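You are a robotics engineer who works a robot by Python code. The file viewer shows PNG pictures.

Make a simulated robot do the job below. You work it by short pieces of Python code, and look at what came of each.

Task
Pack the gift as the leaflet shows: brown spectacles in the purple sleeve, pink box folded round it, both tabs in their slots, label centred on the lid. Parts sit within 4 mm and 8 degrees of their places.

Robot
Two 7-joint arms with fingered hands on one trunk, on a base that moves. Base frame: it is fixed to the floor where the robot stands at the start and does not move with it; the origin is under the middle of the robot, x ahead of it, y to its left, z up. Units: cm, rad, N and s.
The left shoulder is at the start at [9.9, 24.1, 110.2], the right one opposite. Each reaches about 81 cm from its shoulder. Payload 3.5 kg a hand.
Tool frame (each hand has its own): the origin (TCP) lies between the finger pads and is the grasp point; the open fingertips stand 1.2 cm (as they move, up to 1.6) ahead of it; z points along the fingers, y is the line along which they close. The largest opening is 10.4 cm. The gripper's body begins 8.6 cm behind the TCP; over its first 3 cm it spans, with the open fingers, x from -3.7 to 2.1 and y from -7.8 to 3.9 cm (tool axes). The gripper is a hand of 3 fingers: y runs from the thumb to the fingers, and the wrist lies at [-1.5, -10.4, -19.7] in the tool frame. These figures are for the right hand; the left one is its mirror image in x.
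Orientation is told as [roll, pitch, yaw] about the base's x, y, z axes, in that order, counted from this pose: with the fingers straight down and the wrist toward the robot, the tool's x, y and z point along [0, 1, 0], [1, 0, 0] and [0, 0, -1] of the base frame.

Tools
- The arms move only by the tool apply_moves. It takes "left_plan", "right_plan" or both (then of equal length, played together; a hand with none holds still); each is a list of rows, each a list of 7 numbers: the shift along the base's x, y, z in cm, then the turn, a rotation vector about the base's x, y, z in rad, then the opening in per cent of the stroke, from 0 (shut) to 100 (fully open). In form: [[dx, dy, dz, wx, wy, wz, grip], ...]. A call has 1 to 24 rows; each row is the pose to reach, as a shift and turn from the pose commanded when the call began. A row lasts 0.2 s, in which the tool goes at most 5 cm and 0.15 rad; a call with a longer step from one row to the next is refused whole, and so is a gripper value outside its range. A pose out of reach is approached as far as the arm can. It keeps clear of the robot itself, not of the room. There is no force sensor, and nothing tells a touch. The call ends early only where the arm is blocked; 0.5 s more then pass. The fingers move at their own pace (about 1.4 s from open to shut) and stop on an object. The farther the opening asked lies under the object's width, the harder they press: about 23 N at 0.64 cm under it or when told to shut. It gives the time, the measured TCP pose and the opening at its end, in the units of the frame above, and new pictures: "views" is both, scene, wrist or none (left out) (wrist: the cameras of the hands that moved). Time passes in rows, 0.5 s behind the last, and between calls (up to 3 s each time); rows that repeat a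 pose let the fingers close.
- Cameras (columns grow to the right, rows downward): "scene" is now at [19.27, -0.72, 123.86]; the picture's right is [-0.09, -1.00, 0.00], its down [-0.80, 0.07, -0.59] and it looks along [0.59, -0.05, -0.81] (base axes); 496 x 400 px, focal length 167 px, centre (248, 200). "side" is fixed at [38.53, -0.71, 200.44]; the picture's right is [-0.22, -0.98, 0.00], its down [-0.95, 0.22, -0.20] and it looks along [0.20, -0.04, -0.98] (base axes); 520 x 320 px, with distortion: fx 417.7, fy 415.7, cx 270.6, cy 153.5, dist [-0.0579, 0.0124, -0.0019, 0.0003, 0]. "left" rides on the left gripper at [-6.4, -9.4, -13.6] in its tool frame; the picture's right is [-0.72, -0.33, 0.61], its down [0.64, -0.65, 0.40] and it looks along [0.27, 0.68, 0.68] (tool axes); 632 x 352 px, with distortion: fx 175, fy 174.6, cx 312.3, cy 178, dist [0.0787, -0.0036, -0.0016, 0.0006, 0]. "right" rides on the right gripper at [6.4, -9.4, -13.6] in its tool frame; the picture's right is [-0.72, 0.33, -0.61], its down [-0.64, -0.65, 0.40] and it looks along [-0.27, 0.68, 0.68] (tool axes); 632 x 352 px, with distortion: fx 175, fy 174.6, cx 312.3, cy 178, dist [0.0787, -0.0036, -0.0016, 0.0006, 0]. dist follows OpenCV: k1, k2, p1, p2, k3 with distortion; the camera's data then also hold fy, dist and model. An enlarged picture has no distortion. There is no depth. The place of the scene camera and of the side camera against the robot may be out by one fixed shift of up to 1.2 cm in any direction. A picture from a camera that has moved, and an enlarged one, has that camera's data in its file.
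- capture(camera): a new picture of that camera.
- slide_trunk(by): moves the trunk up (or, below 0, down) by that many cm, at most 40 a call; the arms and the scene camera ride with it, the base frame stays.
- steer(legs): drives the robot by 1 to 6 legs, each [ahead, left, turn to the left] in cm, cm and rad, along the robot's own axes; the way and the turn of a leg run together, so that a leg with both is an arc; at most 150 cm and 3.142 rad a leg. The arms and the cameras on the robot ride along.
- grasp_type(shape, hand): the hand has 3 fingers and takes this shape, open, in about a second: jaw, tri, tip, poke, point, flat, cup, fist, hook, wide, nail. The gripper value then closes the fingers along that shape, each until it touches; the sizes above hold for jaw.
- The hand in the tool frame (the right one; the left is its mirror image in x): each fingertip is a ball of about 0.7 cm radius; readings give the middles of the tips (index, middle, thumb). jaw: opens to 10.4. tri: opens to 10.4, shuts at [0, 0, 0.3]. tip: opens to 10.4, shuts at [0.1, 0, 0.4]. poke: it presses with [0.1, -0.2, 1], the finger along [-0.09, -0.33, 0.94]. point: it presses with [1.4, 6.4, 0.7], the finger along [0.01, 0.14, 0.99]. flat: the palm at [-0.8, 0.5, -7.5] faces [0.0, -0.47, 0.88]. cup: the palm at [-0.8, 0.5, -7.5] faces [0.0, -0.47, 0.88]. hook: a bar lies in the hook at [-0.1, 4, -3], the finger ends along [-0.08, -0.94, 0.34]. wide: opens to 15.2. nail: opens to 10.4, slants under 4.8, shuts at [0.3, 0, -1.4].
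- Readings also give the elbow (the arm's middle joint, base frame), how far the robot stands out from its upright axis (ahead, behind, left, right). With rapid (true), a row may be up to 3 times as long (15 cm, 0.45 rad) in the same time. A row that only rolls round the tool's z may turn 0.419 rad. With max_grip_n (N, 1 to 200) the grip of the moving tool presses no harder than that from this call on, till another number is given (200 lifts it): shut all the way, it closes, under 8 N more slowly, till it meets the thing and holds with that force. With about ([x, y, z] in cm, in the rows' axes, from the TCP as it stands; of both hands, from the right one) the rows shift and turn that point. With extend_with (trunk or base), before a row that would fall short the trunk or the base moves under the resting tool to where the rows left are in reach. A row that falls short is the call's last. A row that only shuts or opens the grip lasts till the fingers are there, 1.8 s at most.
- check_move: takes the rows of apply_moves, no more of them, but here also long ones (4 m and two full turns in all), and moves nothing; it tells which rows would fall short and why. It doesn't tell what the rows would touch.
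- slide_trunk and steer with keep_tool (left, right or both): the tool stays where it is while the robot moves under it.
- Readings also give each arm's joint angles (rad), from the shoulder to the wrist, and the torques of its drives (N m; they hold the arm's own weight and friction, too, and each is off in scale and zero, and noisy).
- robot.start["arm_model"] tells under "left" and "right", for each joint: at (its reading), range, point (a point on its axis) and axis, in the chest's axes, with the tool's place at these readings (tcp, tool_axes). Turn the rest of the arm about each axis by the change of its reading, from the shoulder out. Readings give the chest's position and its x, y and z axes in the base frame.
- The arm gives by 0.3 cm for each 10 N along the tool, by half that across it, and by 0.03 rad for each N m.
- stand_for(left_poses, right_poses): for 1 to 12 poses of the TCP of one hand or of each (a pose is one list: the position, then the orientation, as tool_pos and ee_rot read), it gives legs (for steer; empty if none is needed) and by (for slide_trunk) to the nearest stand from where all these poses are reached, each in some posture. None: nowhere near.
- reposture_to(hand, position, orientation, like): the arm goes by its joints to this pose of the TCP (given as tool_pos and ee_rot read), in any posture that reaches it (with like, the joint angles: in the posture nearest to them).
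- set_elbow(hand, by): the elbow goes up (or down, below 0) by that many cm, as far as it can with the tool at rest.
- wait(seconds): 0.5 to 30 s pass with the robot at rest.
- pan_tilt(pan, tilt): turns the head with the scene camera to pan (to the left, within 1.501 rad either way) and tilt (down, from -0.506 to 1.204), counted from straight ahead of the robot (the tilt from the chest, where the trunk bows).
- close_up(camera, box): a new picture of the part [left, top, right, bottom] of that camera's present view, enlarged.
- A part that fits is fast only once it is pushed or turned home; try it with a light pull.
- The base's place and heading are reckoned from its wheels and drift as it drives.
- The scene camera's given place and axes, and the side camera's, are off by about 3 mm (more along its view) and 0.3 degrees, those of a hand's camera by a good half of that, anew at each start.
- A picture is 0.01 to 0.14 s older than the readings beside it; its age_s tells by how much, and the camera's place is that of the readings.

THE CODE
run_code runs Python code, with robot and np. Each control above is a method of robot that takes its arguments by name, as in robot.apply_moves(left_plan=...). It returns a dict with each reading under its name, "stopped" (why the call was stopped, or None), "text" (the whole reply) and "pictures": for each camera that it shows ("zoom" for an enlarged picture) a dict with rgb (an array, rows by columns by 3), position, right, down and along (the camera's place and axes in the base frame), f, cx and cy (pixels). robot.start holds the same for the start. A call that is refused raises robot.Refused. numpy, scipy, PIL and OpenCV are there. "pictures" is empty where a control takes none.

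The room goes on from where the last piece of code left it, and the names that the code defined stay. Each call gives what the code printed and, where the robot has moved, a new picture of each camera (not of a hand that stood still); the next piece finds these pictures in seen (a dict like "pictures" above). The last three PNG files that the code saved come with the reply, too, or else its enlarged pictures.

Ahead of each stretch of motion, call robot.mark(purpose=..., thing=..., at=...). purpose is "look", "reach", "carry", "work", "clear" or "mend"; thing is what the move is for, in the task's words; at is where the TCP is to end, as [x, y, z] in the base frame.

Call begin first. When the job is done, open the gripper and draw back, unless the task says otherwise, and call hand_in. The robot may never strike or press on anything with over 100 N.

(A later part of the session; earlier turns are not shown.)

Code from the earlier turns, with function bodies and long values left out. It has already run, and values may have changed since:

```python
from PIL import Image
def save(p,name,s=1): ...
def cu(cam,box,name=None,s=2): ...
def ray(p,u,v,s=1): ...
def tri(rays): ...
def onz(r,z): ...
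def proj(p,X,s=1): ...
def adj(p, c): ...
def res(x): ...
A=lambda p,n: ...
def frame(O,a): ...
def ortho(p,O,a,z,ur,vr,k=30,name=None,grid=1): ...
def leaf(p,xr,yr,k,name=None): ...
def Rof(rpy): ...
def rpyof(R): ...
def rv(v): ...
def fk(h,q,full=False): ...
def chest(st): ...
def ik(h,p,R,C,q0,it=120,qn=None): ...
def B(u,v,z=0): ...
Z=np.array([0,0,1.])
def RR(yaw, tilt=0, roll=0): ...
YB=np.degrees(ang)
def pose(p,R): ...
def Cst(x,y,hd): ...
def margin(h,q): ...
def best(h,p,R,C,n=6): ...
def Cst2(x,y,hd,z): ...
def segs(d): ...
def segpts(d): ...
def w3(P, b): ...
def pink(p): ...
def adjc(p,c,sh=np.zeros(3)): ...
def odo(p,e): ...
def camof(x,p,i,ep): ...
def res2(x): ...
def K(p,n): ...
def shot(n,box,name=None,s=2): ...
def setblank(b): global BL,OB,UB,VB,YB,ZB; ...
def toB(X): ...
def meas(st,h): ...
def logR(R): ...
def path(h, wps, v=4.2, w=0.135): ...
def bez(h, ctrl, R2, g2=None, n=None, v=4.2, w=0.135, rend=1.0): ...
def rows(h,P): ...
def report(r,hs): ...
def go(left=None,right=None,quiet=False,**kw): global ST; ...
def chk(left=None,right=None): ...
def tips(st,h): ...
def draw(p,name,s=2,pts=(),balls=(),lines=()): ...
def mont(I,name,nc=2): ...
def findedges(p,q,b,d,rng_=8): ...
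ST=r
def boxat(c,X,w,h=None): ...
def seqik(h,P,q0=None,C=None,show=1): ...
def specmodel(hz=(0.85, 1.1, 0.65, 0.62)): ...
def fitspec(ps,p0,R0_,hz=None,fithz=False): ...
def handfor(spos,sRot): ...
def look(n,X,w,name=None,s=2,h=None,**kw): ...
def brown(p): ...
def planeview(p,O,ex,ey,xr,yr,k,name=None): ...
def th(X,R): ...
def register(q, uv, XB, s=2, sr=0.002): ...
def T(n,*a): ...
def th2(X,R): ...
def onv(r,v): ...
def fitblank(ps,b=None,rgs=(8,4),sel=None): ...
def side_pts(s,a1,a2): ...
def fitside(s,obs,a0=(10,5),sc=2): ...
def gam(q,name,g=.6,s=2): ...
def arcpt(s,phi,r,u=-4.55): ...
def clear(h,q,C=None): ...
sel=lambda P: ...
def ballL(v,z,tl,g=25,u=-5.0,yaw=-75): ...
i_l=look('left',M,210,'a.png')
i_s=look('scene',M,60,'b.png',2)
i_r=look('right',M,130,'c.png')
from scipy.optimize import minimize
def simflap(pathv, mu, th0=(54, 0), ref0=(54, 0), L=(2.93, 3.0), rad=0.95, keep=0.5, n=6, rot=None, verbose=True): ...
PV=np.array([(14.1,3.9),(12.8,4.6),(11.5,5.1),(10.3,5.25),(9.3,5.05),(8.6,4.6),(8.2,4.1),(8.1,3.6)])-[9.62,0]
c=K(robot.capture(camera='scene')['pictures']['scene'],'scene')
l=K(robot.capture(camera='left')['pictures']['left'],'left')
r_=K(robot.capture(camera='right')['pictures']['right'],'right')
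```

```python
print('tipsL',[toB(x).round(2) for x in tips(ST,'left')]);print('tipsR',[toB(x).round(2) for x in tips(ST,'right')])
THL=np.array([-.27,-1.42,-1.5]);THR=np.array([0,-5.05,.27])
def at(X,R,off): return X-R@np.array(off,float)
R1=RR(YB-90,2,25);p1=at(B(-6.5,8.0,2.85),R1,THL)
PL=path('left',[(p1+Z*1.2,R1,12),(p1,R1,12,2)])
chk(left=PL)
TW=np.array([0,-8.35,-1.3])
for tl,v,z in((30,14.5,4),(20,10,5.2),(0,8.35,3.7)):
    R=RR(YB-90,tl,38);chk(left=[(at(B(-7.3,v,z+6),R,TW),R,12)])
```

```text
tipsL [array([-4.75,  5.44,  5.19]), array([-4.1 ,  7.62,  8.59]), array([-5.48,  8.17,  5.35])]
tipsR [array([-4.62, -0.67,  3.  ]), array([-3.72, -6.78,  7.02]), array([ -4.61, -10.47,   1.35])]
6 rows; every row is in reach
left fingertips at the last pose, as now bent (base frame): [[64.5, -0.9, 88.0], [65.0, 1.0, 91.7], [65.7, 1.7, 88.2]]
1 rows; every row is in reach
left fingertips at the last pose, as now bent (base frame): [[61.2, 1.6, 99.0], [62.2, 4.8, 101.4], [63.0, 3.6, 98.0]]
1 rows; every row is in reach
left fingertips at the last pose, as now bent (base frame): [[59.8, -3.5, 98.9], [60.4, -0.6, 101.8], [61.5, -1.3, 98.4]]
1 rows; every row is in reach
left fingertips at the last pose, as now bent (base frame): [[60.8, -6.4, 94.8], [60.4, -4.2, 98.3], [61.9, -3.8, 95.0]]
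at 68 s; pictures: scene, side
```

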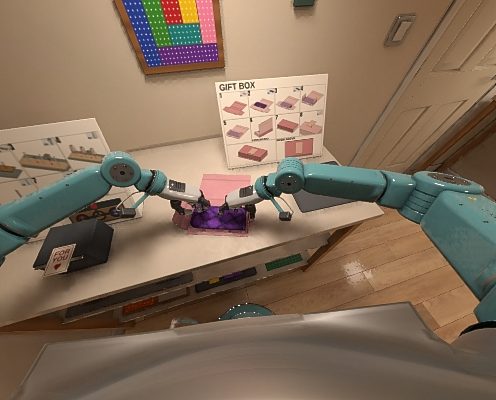

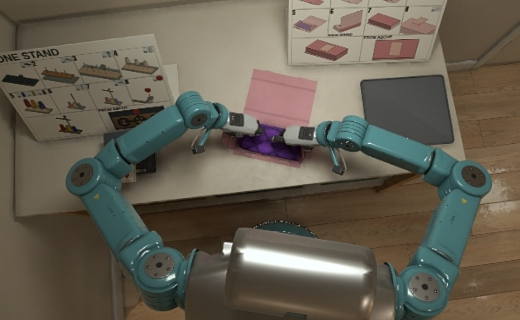

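```python
C=chest(ST);q=np.array(ST['left_joint angles'])
for nm,p,R in [('hold',p1,R1)]+[(str((tl,ro)),at(B(-7.3,v,z),RR(YB-90,tl,ro),TW),RR(YB-90,tl,ro)) for ro in (25,38) for tl,v,z in((30,14.5,4),(20,10,5.2),(0,8.35,3.7))]:
    q,e1,e2=ik('left',p,R,C,q);print(nm,q.round(2),round(e1,2),round(margin('left',q).min(),2),clear('left',q))
q=np.array(ST['right_joint angles'])
for tl,v,z in((20,-15,4),(15,-10,5.2),(0,-8.4,3.7)):
    R=RR(YB+90,tl,8);q,e1,e2=ik('right',at(B(-2.7,v,z),R,THR),R,C,q);print(q.round(2),round(e1,2),round(margin('right',q).min(),2),clear('right',q))
```

```text
hold [ 0.95  0.97 -1.18  2.1   1.29 -0.78 -0.91] 0.0 0.42 {'leaf2': (13.8, 'wrist'), 'leaf1': (27.6, 'palm'), 'disp': (8.6, 'fore'), 'table': (6.8, 'palm')}
(30, 25) [ 0.77  1.1  -0.97  1.97  2.27 -0.79 -1.81] 0.0 0.54 {'leaf2': (9.7, 'wrist'), 'leaf1': (32.6, 'palm'), 'disp': (5.6, 'cam'), 'table': (8.2, 'cam')}
(20, 25) [ 1.01  1.02 -1.22  2.13  1.76 -0.61 -1.24] 0.01 0.39 {'leaf2': (14.3, 'wrist'), 'leaf1': (31.1, 'palm'), 'disp': (9.7, 'fore'), 'table': (10.5, 'cam')}
(0, 25) [ 1.12  0.82 -1.38  2.18  1.   -0.83 -0.5 ] 0.01 0.34 {'leaf2': (18.7, 'fore'), 'leaf1': (28.4, 'palm'), 'disp': (8.1, 'elbow'), 'table': (7.6, 'palm')}
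(30, 38) [ 0.79  1.19 -1.12  2.05  2.44 -0.61 -2.21] 0.0 0.43 {'leaf2': (11.6, 'wrist'), 'leaf1': (34.0, 'palm'), 'disp': (4.7, 'cam'), 'table': (5.6, 'cam')}
(20, 38) [ 1.2   1.1  -1.56  2.22  1.69 -0.29 -1.38] 0.01 0.29 {'leaf2': (16.0, 'wrist'), 'leaf1': (32.4, 'palm'), 'disp': (9.8, 'fore'), 'table': (7.8, 'cam')}
(0, 38) [ 1.03  0.87 -1.41  2.28  0.61 -0.75 -0.39] 0.0 0.24 {'leaf2': (20.3, 'fore'), 'leaf1': (29.4, 'palm'), 'disp': (7.2, 'elbow'), 'table': (6.8, 'palm')}
[ 1.18  0.77 -1.32  1.81  1.87 -0.72 -0.69] 0.01 0.71 {'leaf2': (37.7, 'palm'), 'leaf1': (24.0, 'palm'), 'disp': (43.4, 'palm'), 'table': (11.6, 'palm')}
[ 1.31  0.6  -1.42  1.75  1.73 -0.74 -0.46] 0.02 0.77 {'leaf2': (32.1, 'palm'), 'leaf1': (23.2, 'palm'), 'disp': (38.0, 'palm'), 'table': (12.6, 'palm')}
[ 1.43  0.4  -1.55  1.6   1.63 -0.9  -0.3 ] 0.0 0.8 {'leaf2': (27.6, 'palm'), 'leaf1': (21.3, 'palm'), 'disp': (33.7, 'palm'), 'table': (9.8, 'palm')}
at 68 s; pictures: none, as the robot has not moved
```

```python
PL=path('left',[(p1+Z*1.0,R1,12),(p1,R1,12,2)])
robot.mark(purpose='reach',thing='sleeve in the pink box (hold it down)',at=[float(a) for a in p1])
r=go(left=PL)
print('tipsL',[toB(x).round(2) for x in tips(ST,'left')])
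d_=look('side',B(-3,0,0),130,'a.png')
s_=look('scene',B(-3,0,0),100,'b.png')
```

```text
t 69.5 stopped None
left tcp [65.94 -0.06 87.23] inB [-5.67  6.52  1.97] err [-0.02  0.01  0.32] roterr [-0.23 -0.17 -0.23] w 1.22 
  tips [[-0.36, 1.27, -1.44], [0.92, -0.42, -4.74], [-0.27, -1.42, -1.53]] 
  q [0.949, 0.979, -1.168, 2.105, 1.293, -0.784, -0.911] tau [4.87, 4.71, 4.98, 1.89, 0.49, -0.19, -0.08] elbow [55.42, 39.3, 106.87]
tipsL [array([-6.63,  5.31,  3.16]), array([-6.85,  7.13,  6.63]), array([-6.54,  8.  ,  3.19])]
at 69 s; pictures: scene, left, side, a.png, b.png
```

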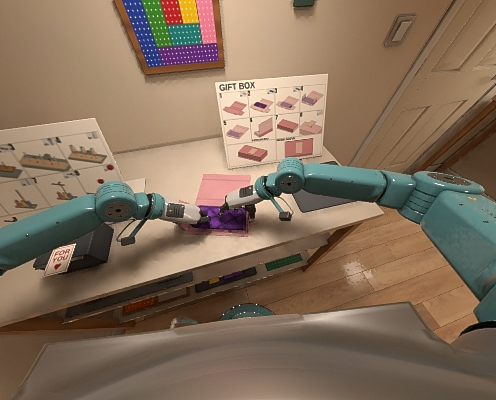

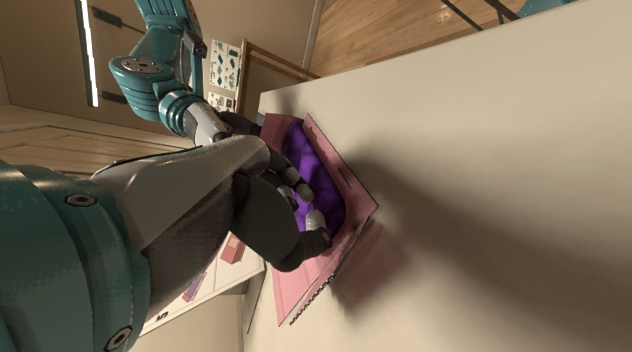

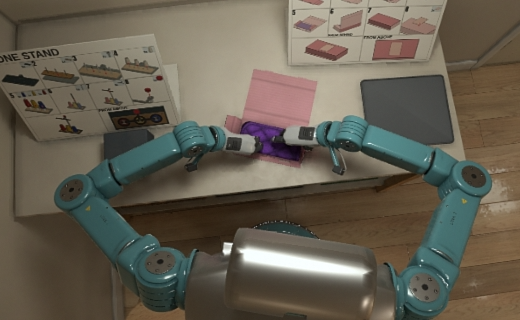

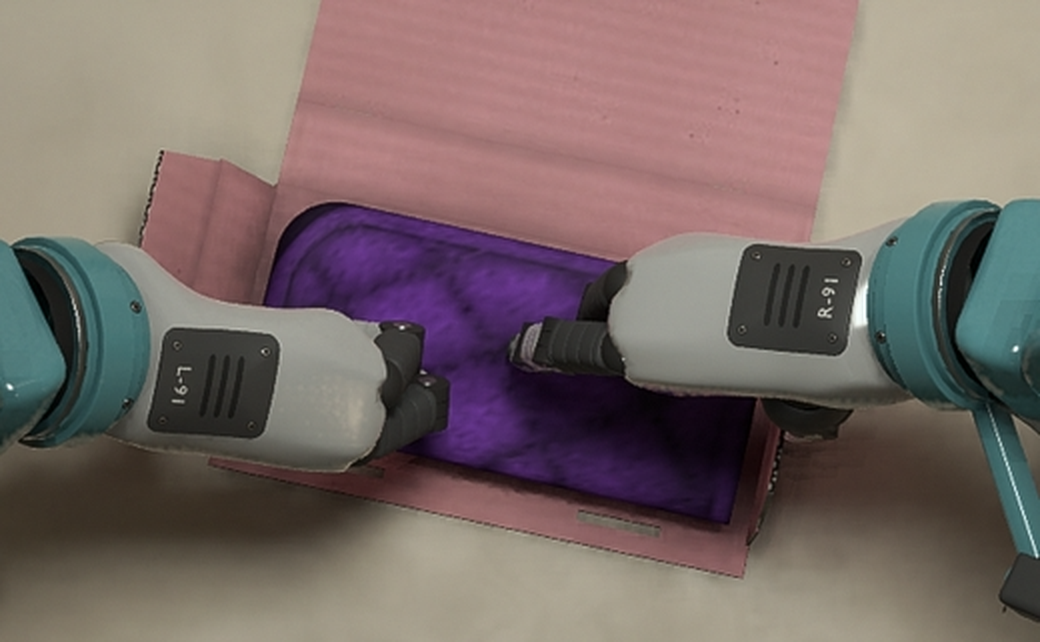

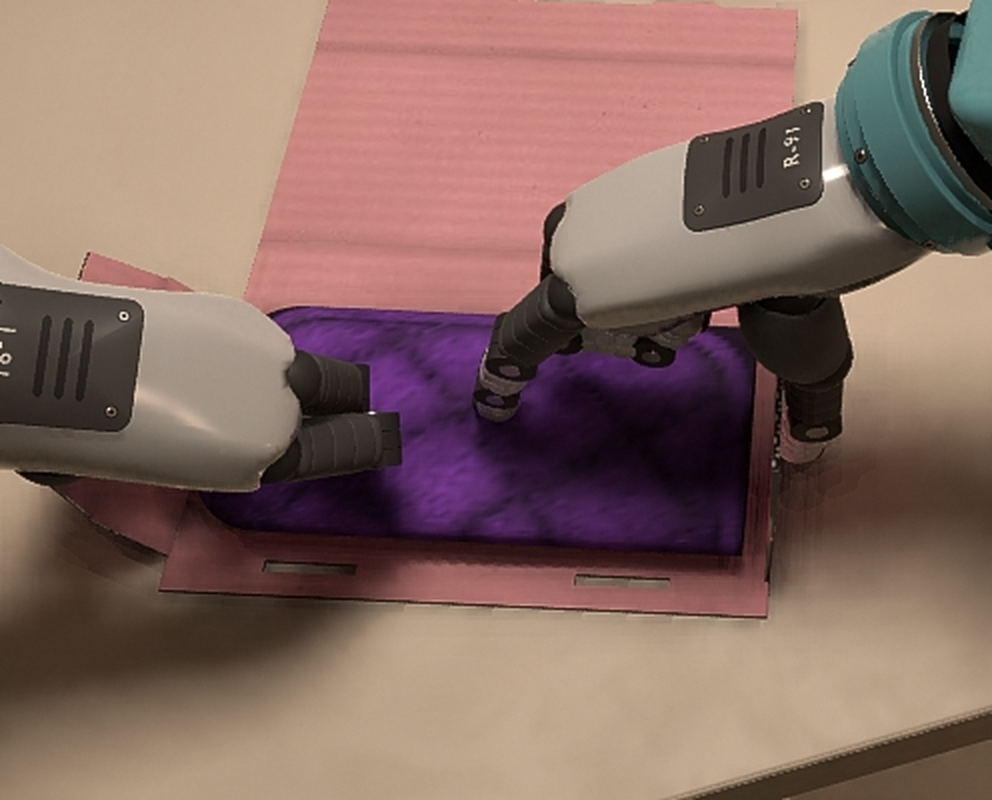

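```python
def thR(u,v,z,tl,ro=0,yaw=90,g=80):
    R=RR(YB+yaw,tl,ro);return (at(B(u,v,z),R,THR),R,g)
PR=path('right',[thR(-4.6,-11.3,1.7,13),thR(-4.5,-13.0,2.6,15),thR(-3.9,-14.6,3.5,17),thR(-2.8,-15.0,3.9,18)])
robot.mark(purpose='reach',thing='right dust flap of the pink box',at=[float(a) for a in PR[-1][0]])
r=go(right=PR)
print('tipsR',[toB(x).round(2) for x in tips(ST,'right')])
d_=look('side',B(2,0,0),150,'a.png')
s_=look('scene',B(0,0,0),125,'b.png')
w_=look('right',B(-4,-12,3),220,'c.png')
```

```text
t 70.8 stopped None
right tcp [ 61.44 -16.59  90.88] inB [ -2.79 -10.36   5.62] err [-0.03 -0.08 -0.1 ] roterr [ 0.26 -0.24  0.16] w 8.59 
  tips [[0.0, 4.84, 0.54], [-0.92, -0.31, -4.66], [0.02, -4.92, 0.25]] 
  q [1.206, 0.806, -1.37, 1.918, 1.67, -0.649, -0.597] tau [9.96, 0.96, 5.6, 1.61, 0.29, 0.62, 0.06] elbow [34.85, -49.71, 108.49]
tipsR [array([-2.81, -5.6 ,  6.63]), array([ -1.88, -12.12,   9.95]), array([ -2.8 , -14.96,   3.84])]
at 71 s; pictures: scene, right, side, a.png, b.png, c.png
```

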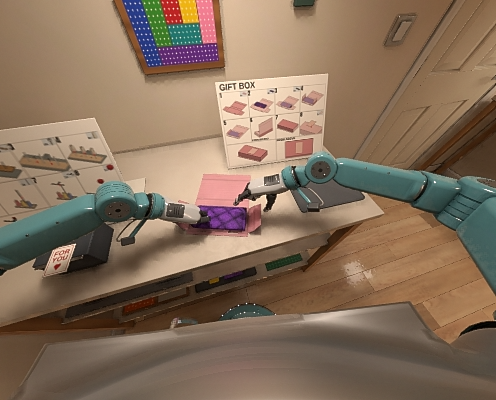

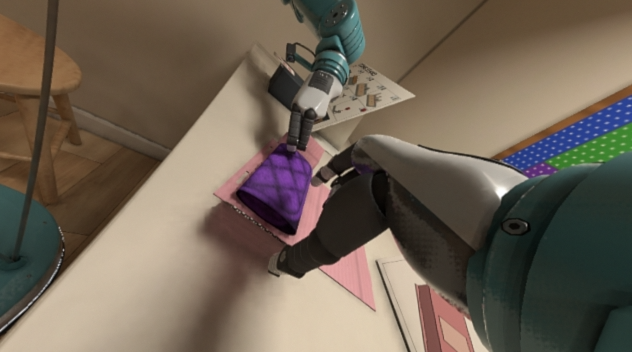

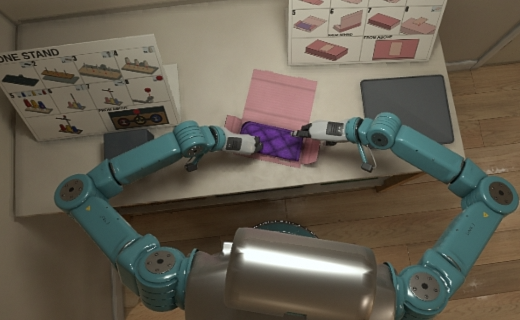

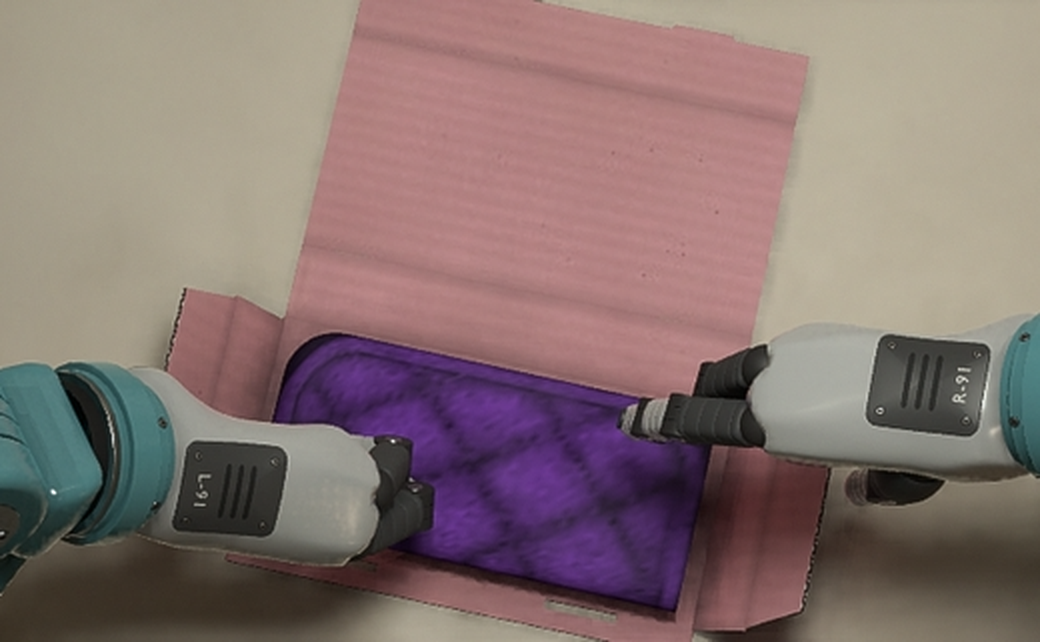

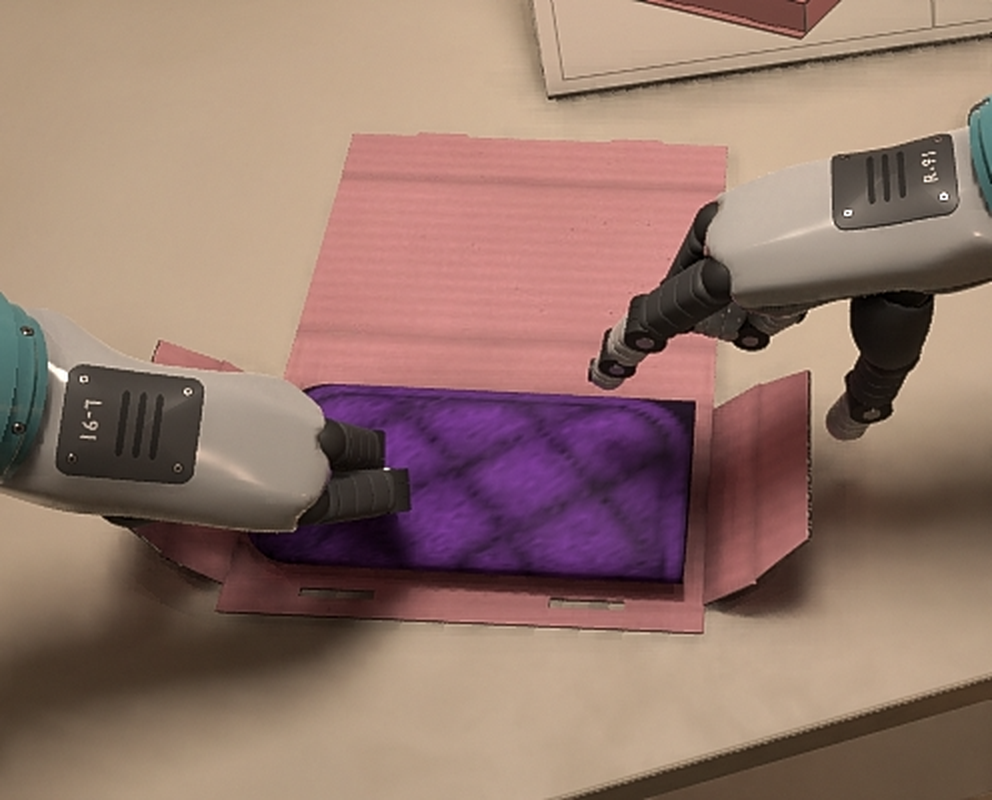

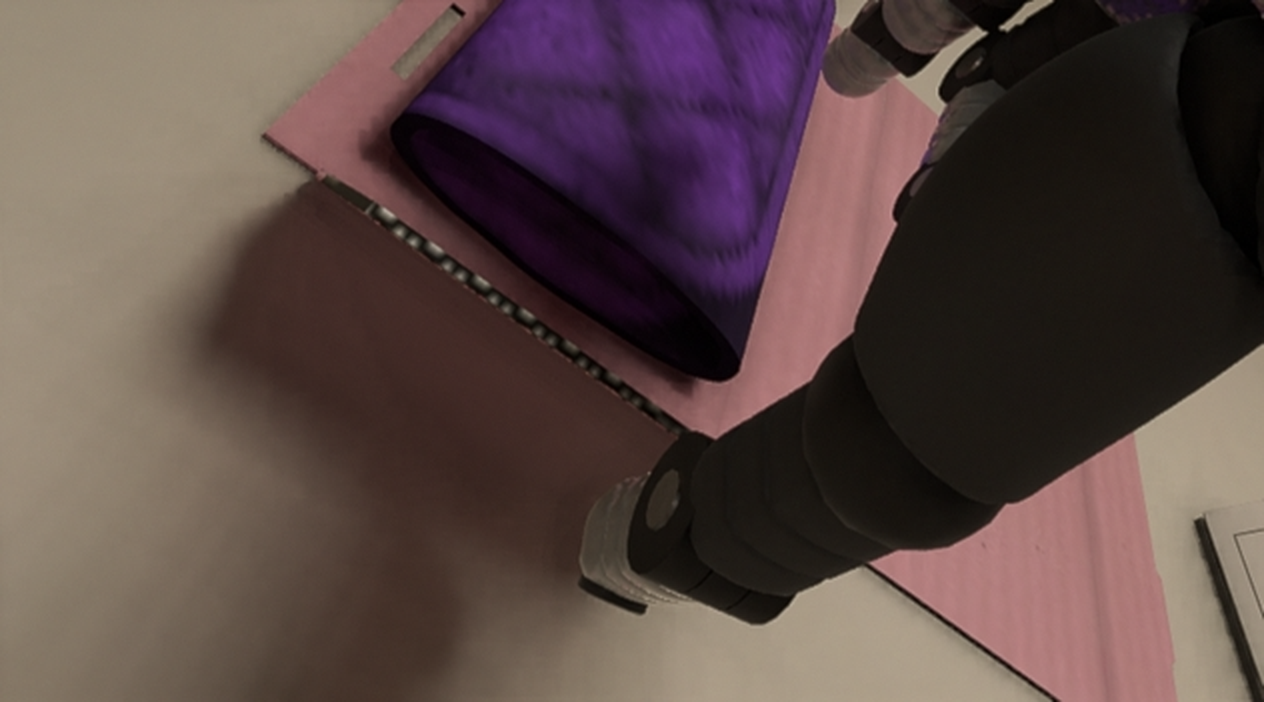

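```python
print(BL)
b=fitblank([d_,s_],sel=sel);print(b)
x=fitside(-1,[(s_,{'en':(808,538),'ef':(807,371),'wn':(756,583),'wf':(759,386),'hn':(705,605),'bn':(703,632)}),(d_,{'en':(803,610),'wn':(745,630),'hn':(693,627)}),(w_,{'en':(375,212),'hn':(322,177),'bn':(263,137)})],(50,2))
P=side_pts(-1,*x[:2])
L=[[B(*P[k]) for k in('bn','hn','wn','en','ef','wf','hf')]]
tp=tips(ST,'right')
draw(w_,'c.png',2,balls=tp,lines=L);draw(s_,'b.png',2,balls=tp,lines=L)
z_=look('side',B(-3,-13,4),60,'a.png',balls=tp,lines=L)
```

```text
[68.34 -8.36 -0.43 85.26]
blank [60, 68] 3.0 shift [-0.01  0.02  0.  ] yaw -24.882413293401626
[68.34 -8.34 -0.43 85.26]
angles [48.62  1.2 ] shift [-0.02 -0.08] cost 6.3 edge [ -8.53 -13.49   4.49]
at 71 s; pictures: c.png, b.png, a.png
```

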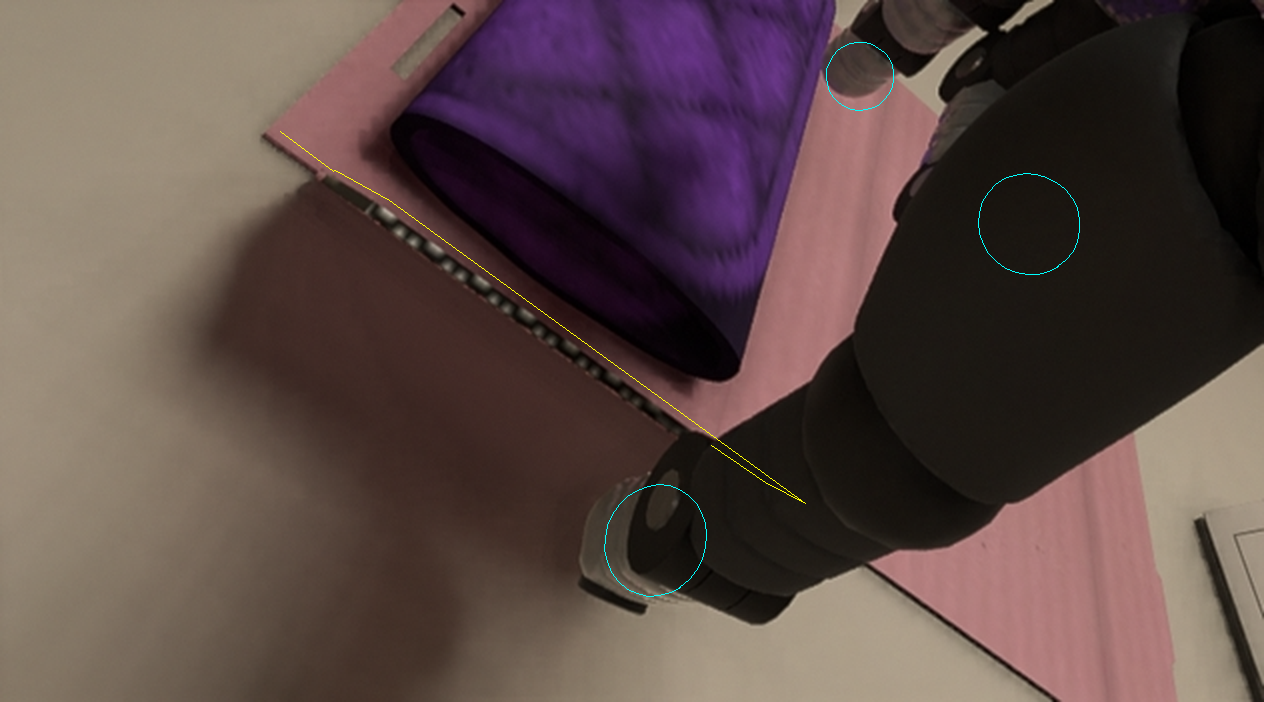

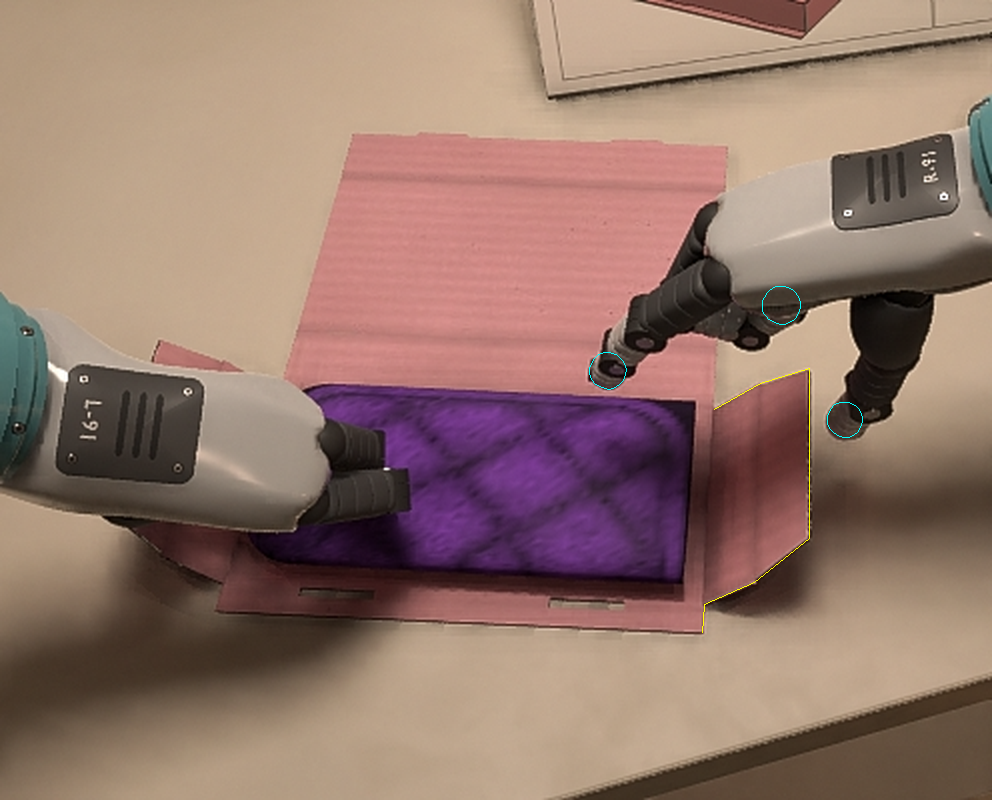

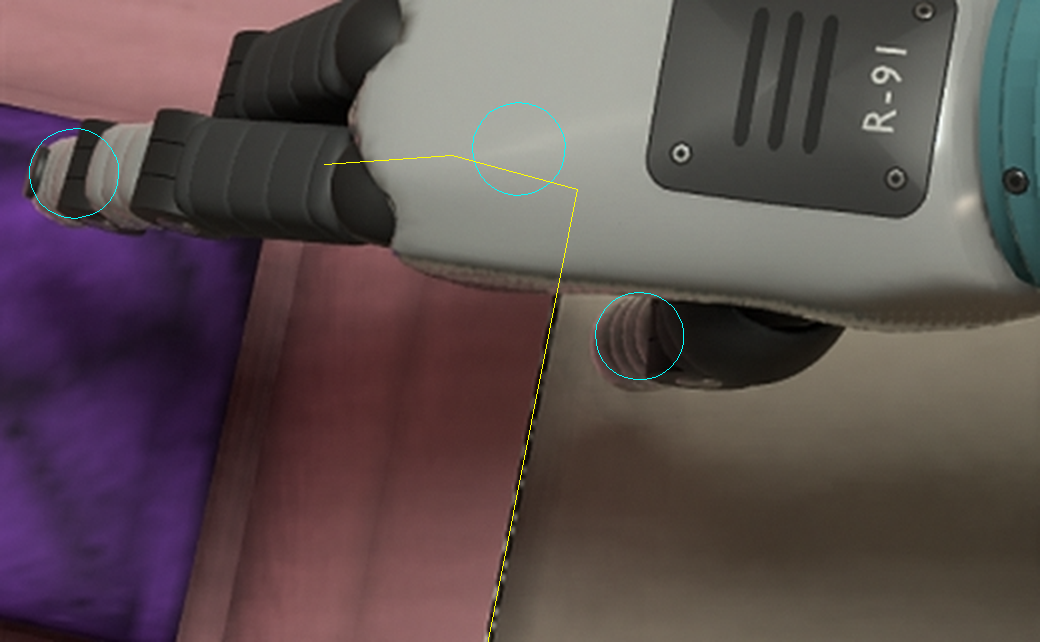

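```python
wp=[(14.05,3.68,18),(12.98,4.42,17),(11.5,4.95,15),(9.9,5.0,13),(8.93,4.6,10),(8.45,4.0,6),(8.28,3.45,3)]
PR=path('right',[thR(-2.7,-v,z,tl) for v,z,tl in wp])
robot.mark(purpose='work',thing='right dust flap of the pink box (fold in)',at=[float(a) for a in PR[-1][0]])
r=go(right=PR)
print('tipsR',[toB(x).round(2) for x in tips(ST,'right')])
d_=look('side',B(-3,-5,2),90,'a.png')
s_=look('scene',B(-4,-5,2),70,'b.png')
w_=look('right',B(-4,-9,3),220,'c.png')
```

```text
t 72.7 stopped None
right tcp [ 64.51 -10.41  89.63] inB [-2.61 -3.47  4.37] err [-0.01 -0.23  0.39] roterr [-0.42 -0.18 -0.11] w 8.38 
  tips [[0.0, 4.84, 0.54], [-0.92, -0.31, -4.66], [-0.02, -5.2, 0.19]] 
  q [1.374, 0.457, -1.491, 1.747, 1.381, -0.869, -0.19] tau [10.41, -2.2, 3.95, 1.04, -0.2, 0.86, 0.0] elbow [43.71, -42.89, 110.03]
tipsR [array([-2.6 ,  1.39,  4.06]), array([-1.72, -4.  ,  9.02]), array([-2.6 , -8.65,  3.94])]
at 73 s; pictures: scene, right, side, a.png, b.png, c.png
```

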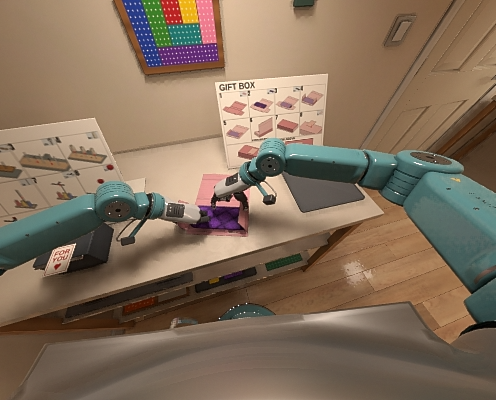

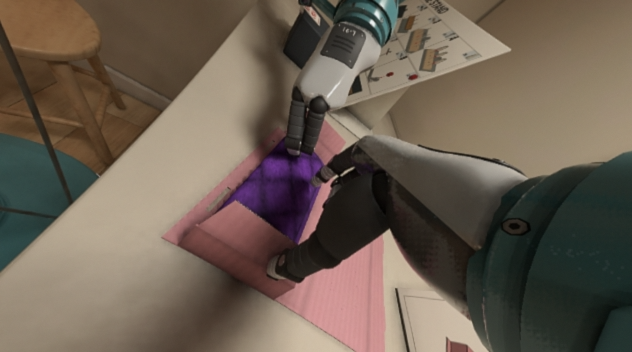

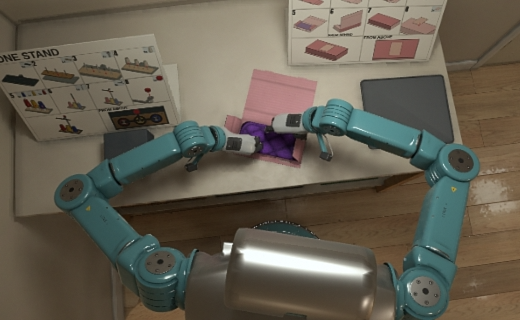

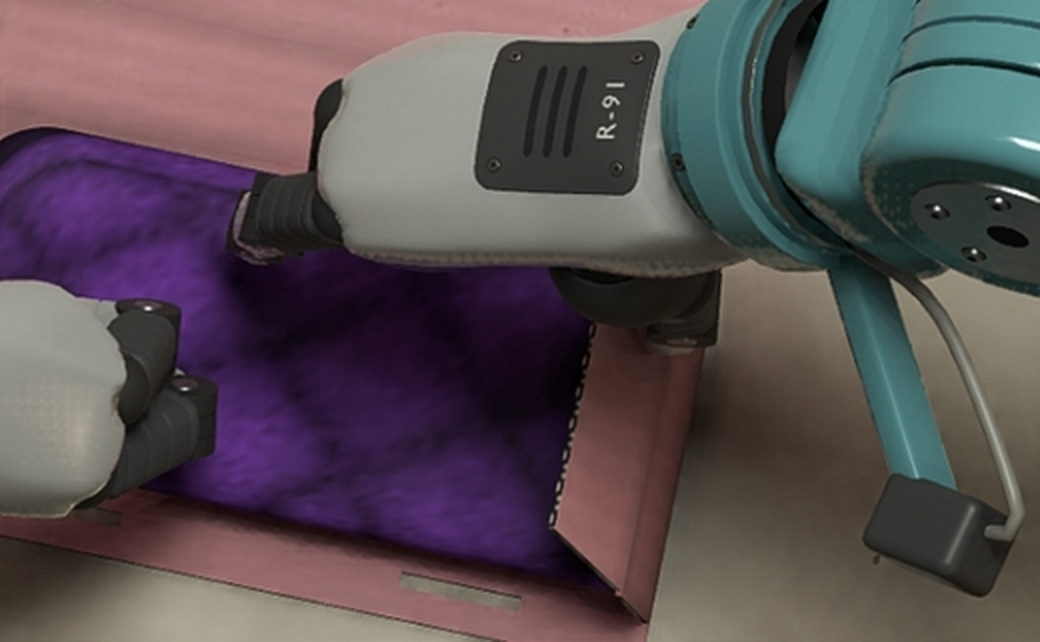

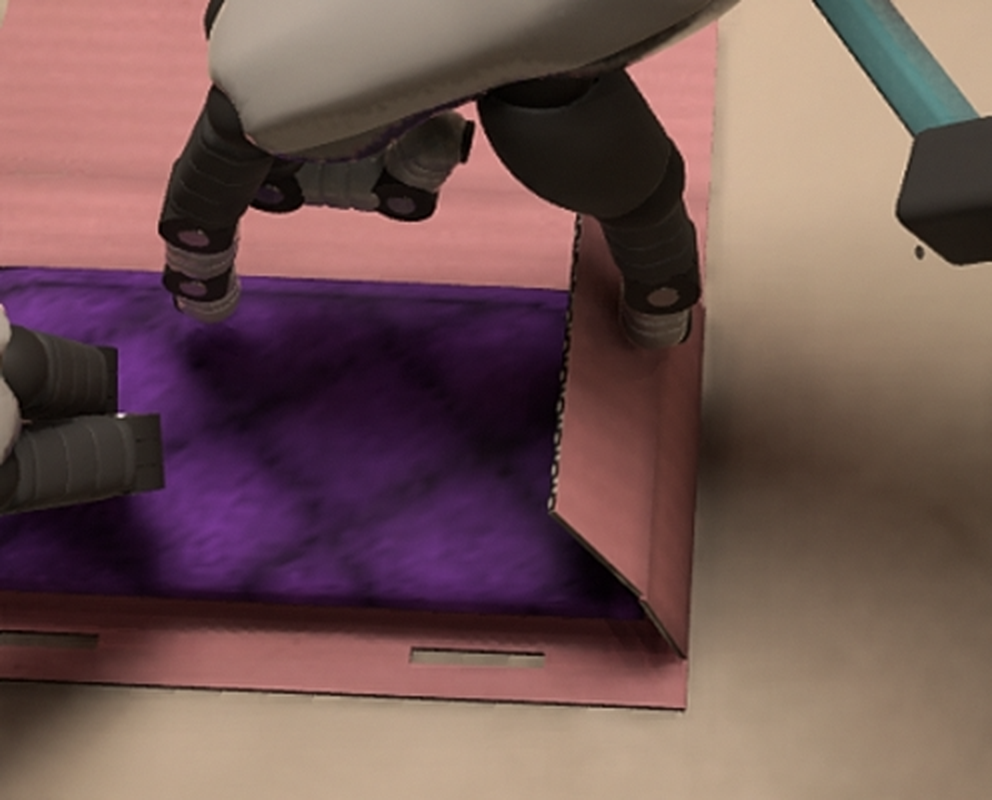

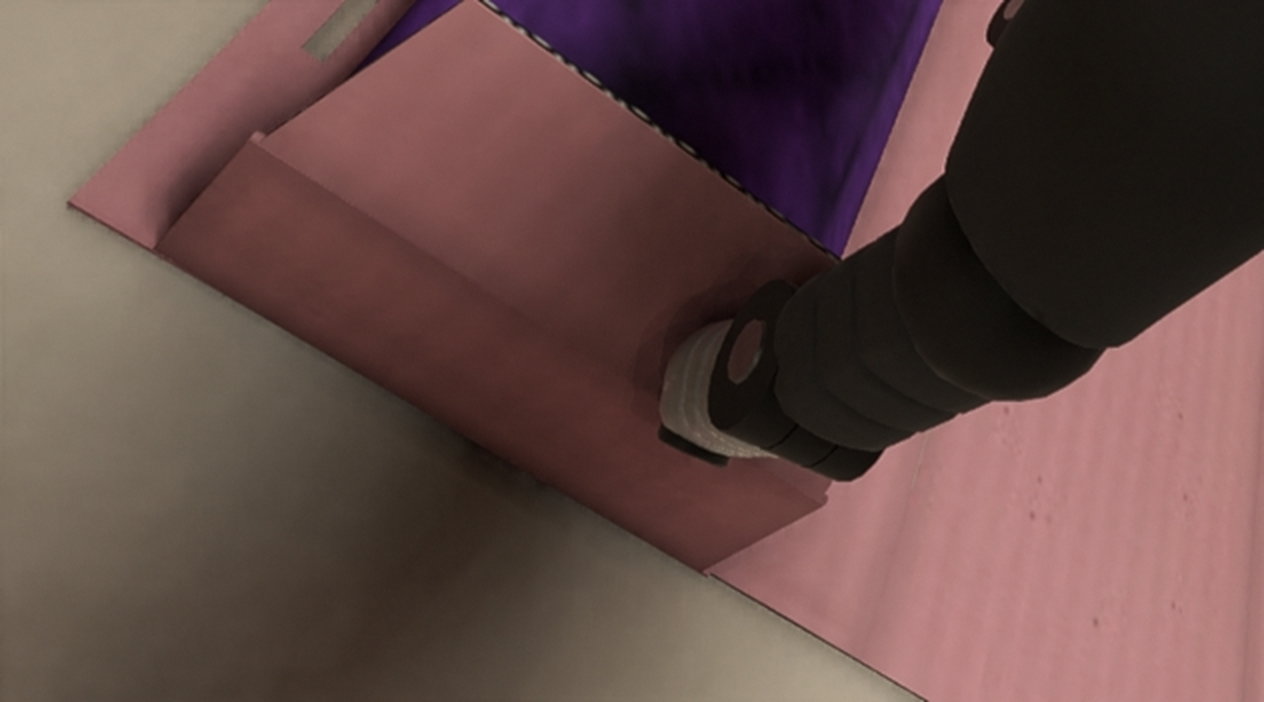

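```python
x=fitside(-1,[(s_,{'en':(551,513),'wn':(641,598),'hn':(686,657),'bn':(686,709)}),(d_,{'en':(553,530),'wn':(617,594),'hn':(644,620)}),(w_,{'en':(472,-4),'wn':(257,135),'hn':(155,250),'bn':(68,205),'wf':(827,497),'hf':(706,573)})],(90,60))
print(side_pts(-1,*x[:2]))
print(ST['text'])
```

```text
angles [109.57  18.07] shift [ 0.01 -0.1 ] cost 11.3 edge [-8.53 -6.81  5.14]
{'hn': (-9.3, np.float64(-9.62), np.float64(0.0)), 'hf': (-0.05, np.float64(-9.62), np.float64(0.0)), 'wn': (-9.3, np.float64(-8.638547684618658), np.float64(2.7607338431353003)), 'wf': (-0.05, np.float64(-8.638547684618658), np.float64(2.7607338431353003)), 'en': (-8.53, np.float64(-6.8063299739993814), np.float64(5.136229214819501)), 'ef': (-0.82, np.float64(-6.8063299739993814), np.float64(5.136229214819501)), 'bn': (-10.46, -9.6, 0)}
t: 72.7
left_tool_pos: [65.93, -0.08, 87.28]
left_ee_rot: [0.442, -0.033, -2.024]
left_gripper_width: 1.31
left_shape: nail
left_fingertips: [[-0.24, 1.41, -1.3], [0.92, -0.42, -4.74], [-0.29, -1.5, -1.46]]
left_joint angles: [0.951, 0.979, -1.168, 2.107, 1.292, -0.787, -0.908]
left_joint torques: [4.53, 3.16, 3.98, 1.27, 0.54, -0.14, -0.1]
left_elbow: [55.42, 39.3, 106.87]
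right_tool_pos: [64.51, -10.41, 89.63]
right_ee_rot: [-0.006, -0.047, 1.135]
right_gripper_width: 8.38
right_shape: nail
right_fingertips: [[0.0, 4.84, 0.54], [-0.92, -0.31, -4.66], [-0.02, -5.2, 0.19]]
right_joint angles: [1.374, 0.457, -1.491, 1.747, 1.381, -0.869, -0.19]
right_joint torques: [10.41, -2.2, 3.95, 1.04, -0.2, 0.86, 0.0]
right_elbow: [43.71, -42.89, 110.03]
right joints allow a turn about the tool's z of: [2.967, -2.618]
trunk travel left (down, up): [-28.9, 46.5]
robot x, y, heading: [21.3, 0.07, -0.292]
stands out: [49.3, 24.0, 54.6, 40.8]
chest position: [25.86, -1.28, 119.38]
chest axes: [[0.9488, -0.2851, -0.1361], [0.2878, 0.9577, 0.0005], [0.1302, -0.0396, 0.9907]]
head pan, tilt: [-0.091, 0.941]
at 73 s; pictures: none, as the robot has not moved
```

```python
wp=[(8.75,4.25,4),(8.85,4.95,7),(8.72,5.45,10),(7.45,4.88,8),(6.92,4.15,6)]
PR=path('right',[thR(-2.6,-v,z,tl) for v,z,tl in wp])
robot.mark(purpose='work',thing='right dust flap of the pink box (fold in)',at=[float(a) for a in PR[-1][0]])
r=go(right=PR)
print('tipsR',[toB(x).round(2) for x in tips(ST,'right')])
d_=look('side',B(-3,-5,2),90,'a.png')
s_=look('scene',B(-4,-5,2),70,'b.png')
w_=look('right',B(-4,-8,3),240,'c.png')
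```

```text
t 74.1 stopped None
right tcp [65.11 -9.08 90.33] inB [-2.62 -2.01  5.07] err [-0.06 -0.06  0.12] roterr [ 0.05 -0.21 -0.22] w 8.53 
  tips [[0.0, 4.84, 0.54], [-0.92, -0.31, -4.66], [-0.07, -4.91, 0.32]] 
  q [1.365, 0.449, -1.482, 1.742, 1.388, -0.819, -0.197] tau [11.18, -1.14, 4.89, 1.59, 0.09, 0.77, 0.07] elbow [43.54, -42.64, 110.05]
tipsR [array([-2.61,  2.86,  5.05]), array([-1.72, -2.82,  9.67]), array([-2.57, -6.86,  4.23])]
at 74 s; pictures: scene, right, side, a.png, b.png, c.png
```

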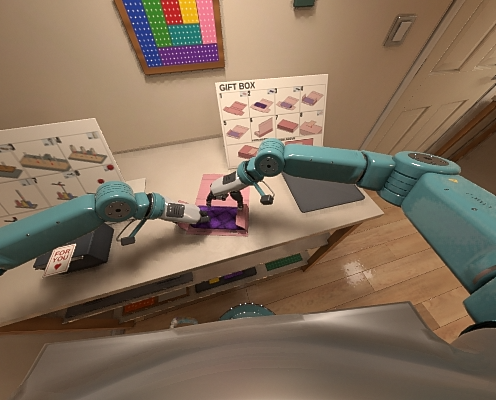

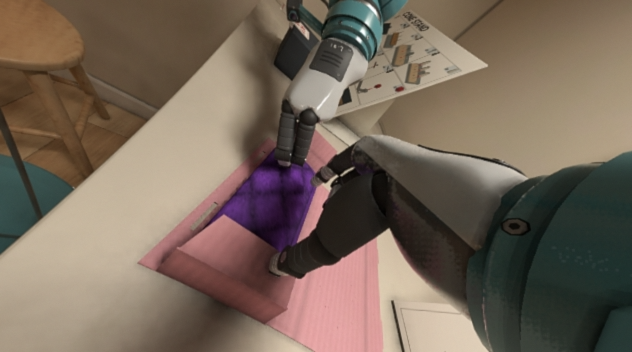

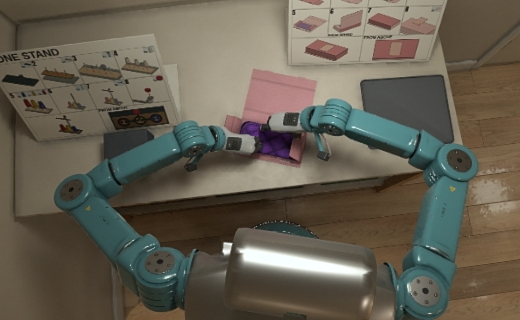

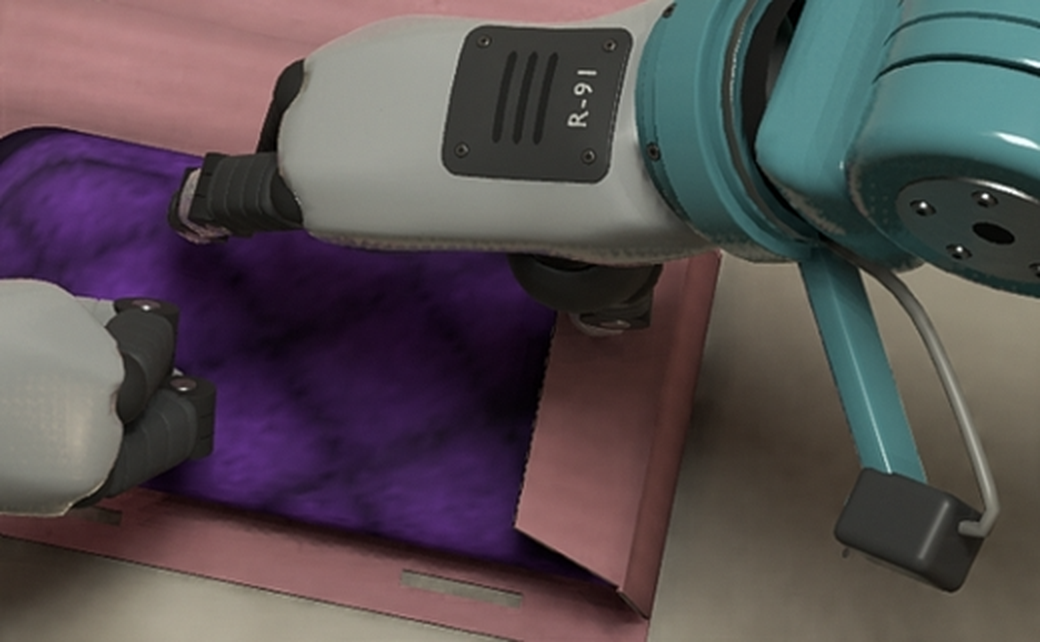

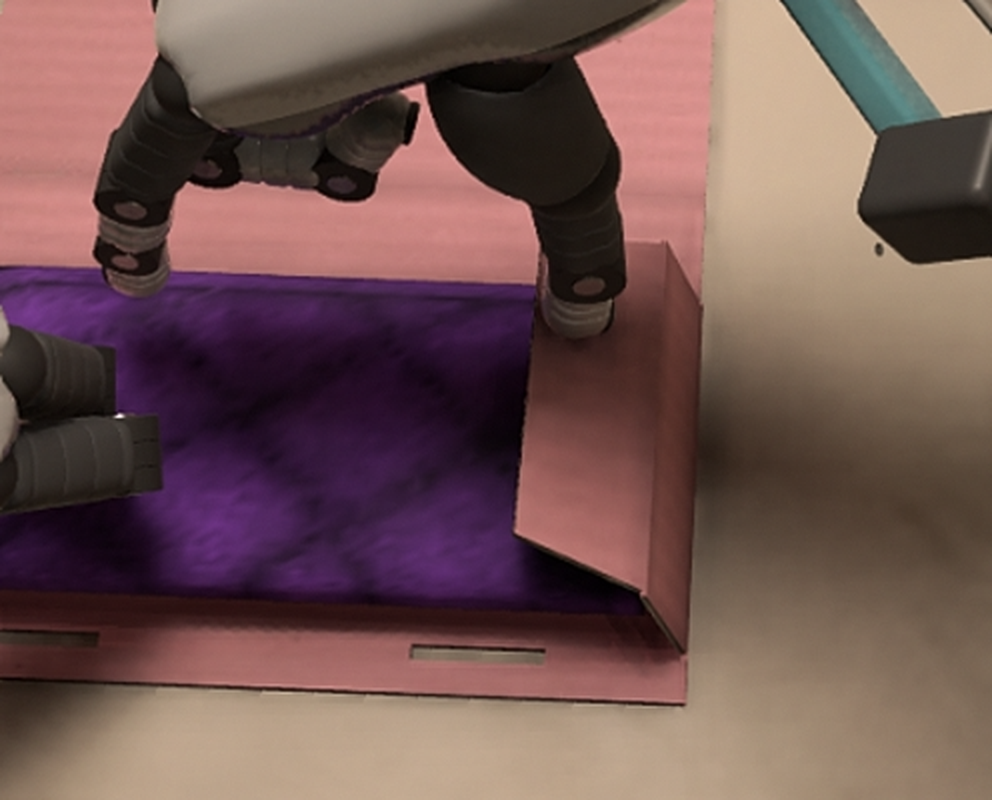

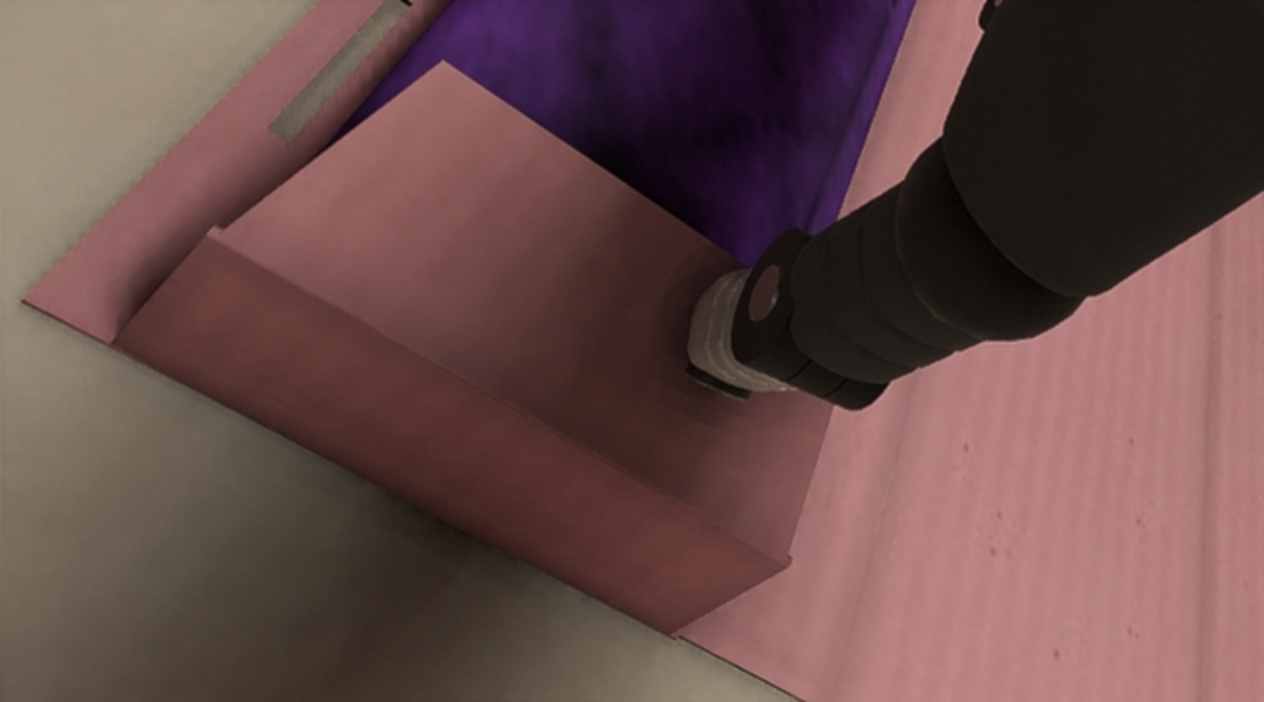

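```python
x=fitside(-1,[(s_,{'en':(514,534),'wn':(641,594),'hn':(685,653),'bn':(686,705),'wf':(667,242)}),(d_,{'en':(513,526),'wn':(617,590),'hn':(644,617)}),(w_,{'en':(443,61),'wn':(215,228),'hn':(113,343),'bn':(22,301),'wf':(790,559),'hf':(676,636)})],(100,60))
def contact(s,a1,a2,ball):
    P=side_pts(s,a1,a2);w=np.array(P['wn'][1:]);e=np.array(P['en'][1:]);t=(e-w)/3;d=np.array(ball[1:])-w
    return round(d@t,2),round(abs(d[0]*t[1]-d[1]*t[0]),2)
print(contact(-1,*x[:2],toB(tips(ST,'right')[2])-[0,x[3],0]))
```

```text
angles [109.    48.89] shift [ 0.08 -0.08] cost 14.7 edge [-8.53 -5.89  3.9 ]
(np.float64(2.3), np.float64(0.64))
at 74 s; pictures: none, as the robot has not moved
```

```python
wp=[(6.8,3.65,4.5),(7.2,3.45,3),(7.7,3.28,1.2),(8.05,3.1,-.3)]
PR=path('right',[thR(-2.6,-v,z,tl) for v,z,tl in wp])
robot.mark(purpose='work',thing='right dust flap of the pink box (fold in)',at=[float(a) for a in PR[-1][0]])
r=go(right=PR)
print('tipsR',[toB(x).round(2) for x in tips(ST,'right')])
d_=look('side',B(-3,-5,2),90,'a.png')
s_=look('scene',B(-4,-5,2),70,'b.png')
w_=look('right',B(-4,-8,3),240,'c.png')
```

```text
t 75.5 stopped None
right tcp [64.66 -9.94 88.82] inB [-2.67 -2.98  3.56] err [-0.06  0.05  0.22] roterr [-0.22  0.17 -0.09] w 8.63 
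  tips [[0.0, 4.84, 0.54], [-0.92, -0.31, -4.66], [-0.01, -5.23, 0.19]] 
  q [1.395, 0.408, -1.518, 1.7, 1.381, -0.908, -0.175] tau [10.77, -0.64, 4.1, 1.1, 0.14, 0.23, -0.01] elbow [44.8, -42.22, 110.74]
tipsR [array([-2.66,  1.86,  2.97]), array([-1.75, -3.24,  8.22]), array([-2.67, -8.21,  3.42])]
at 76 s; pictures: scene, right, side, a.png, b.png, c.png
```

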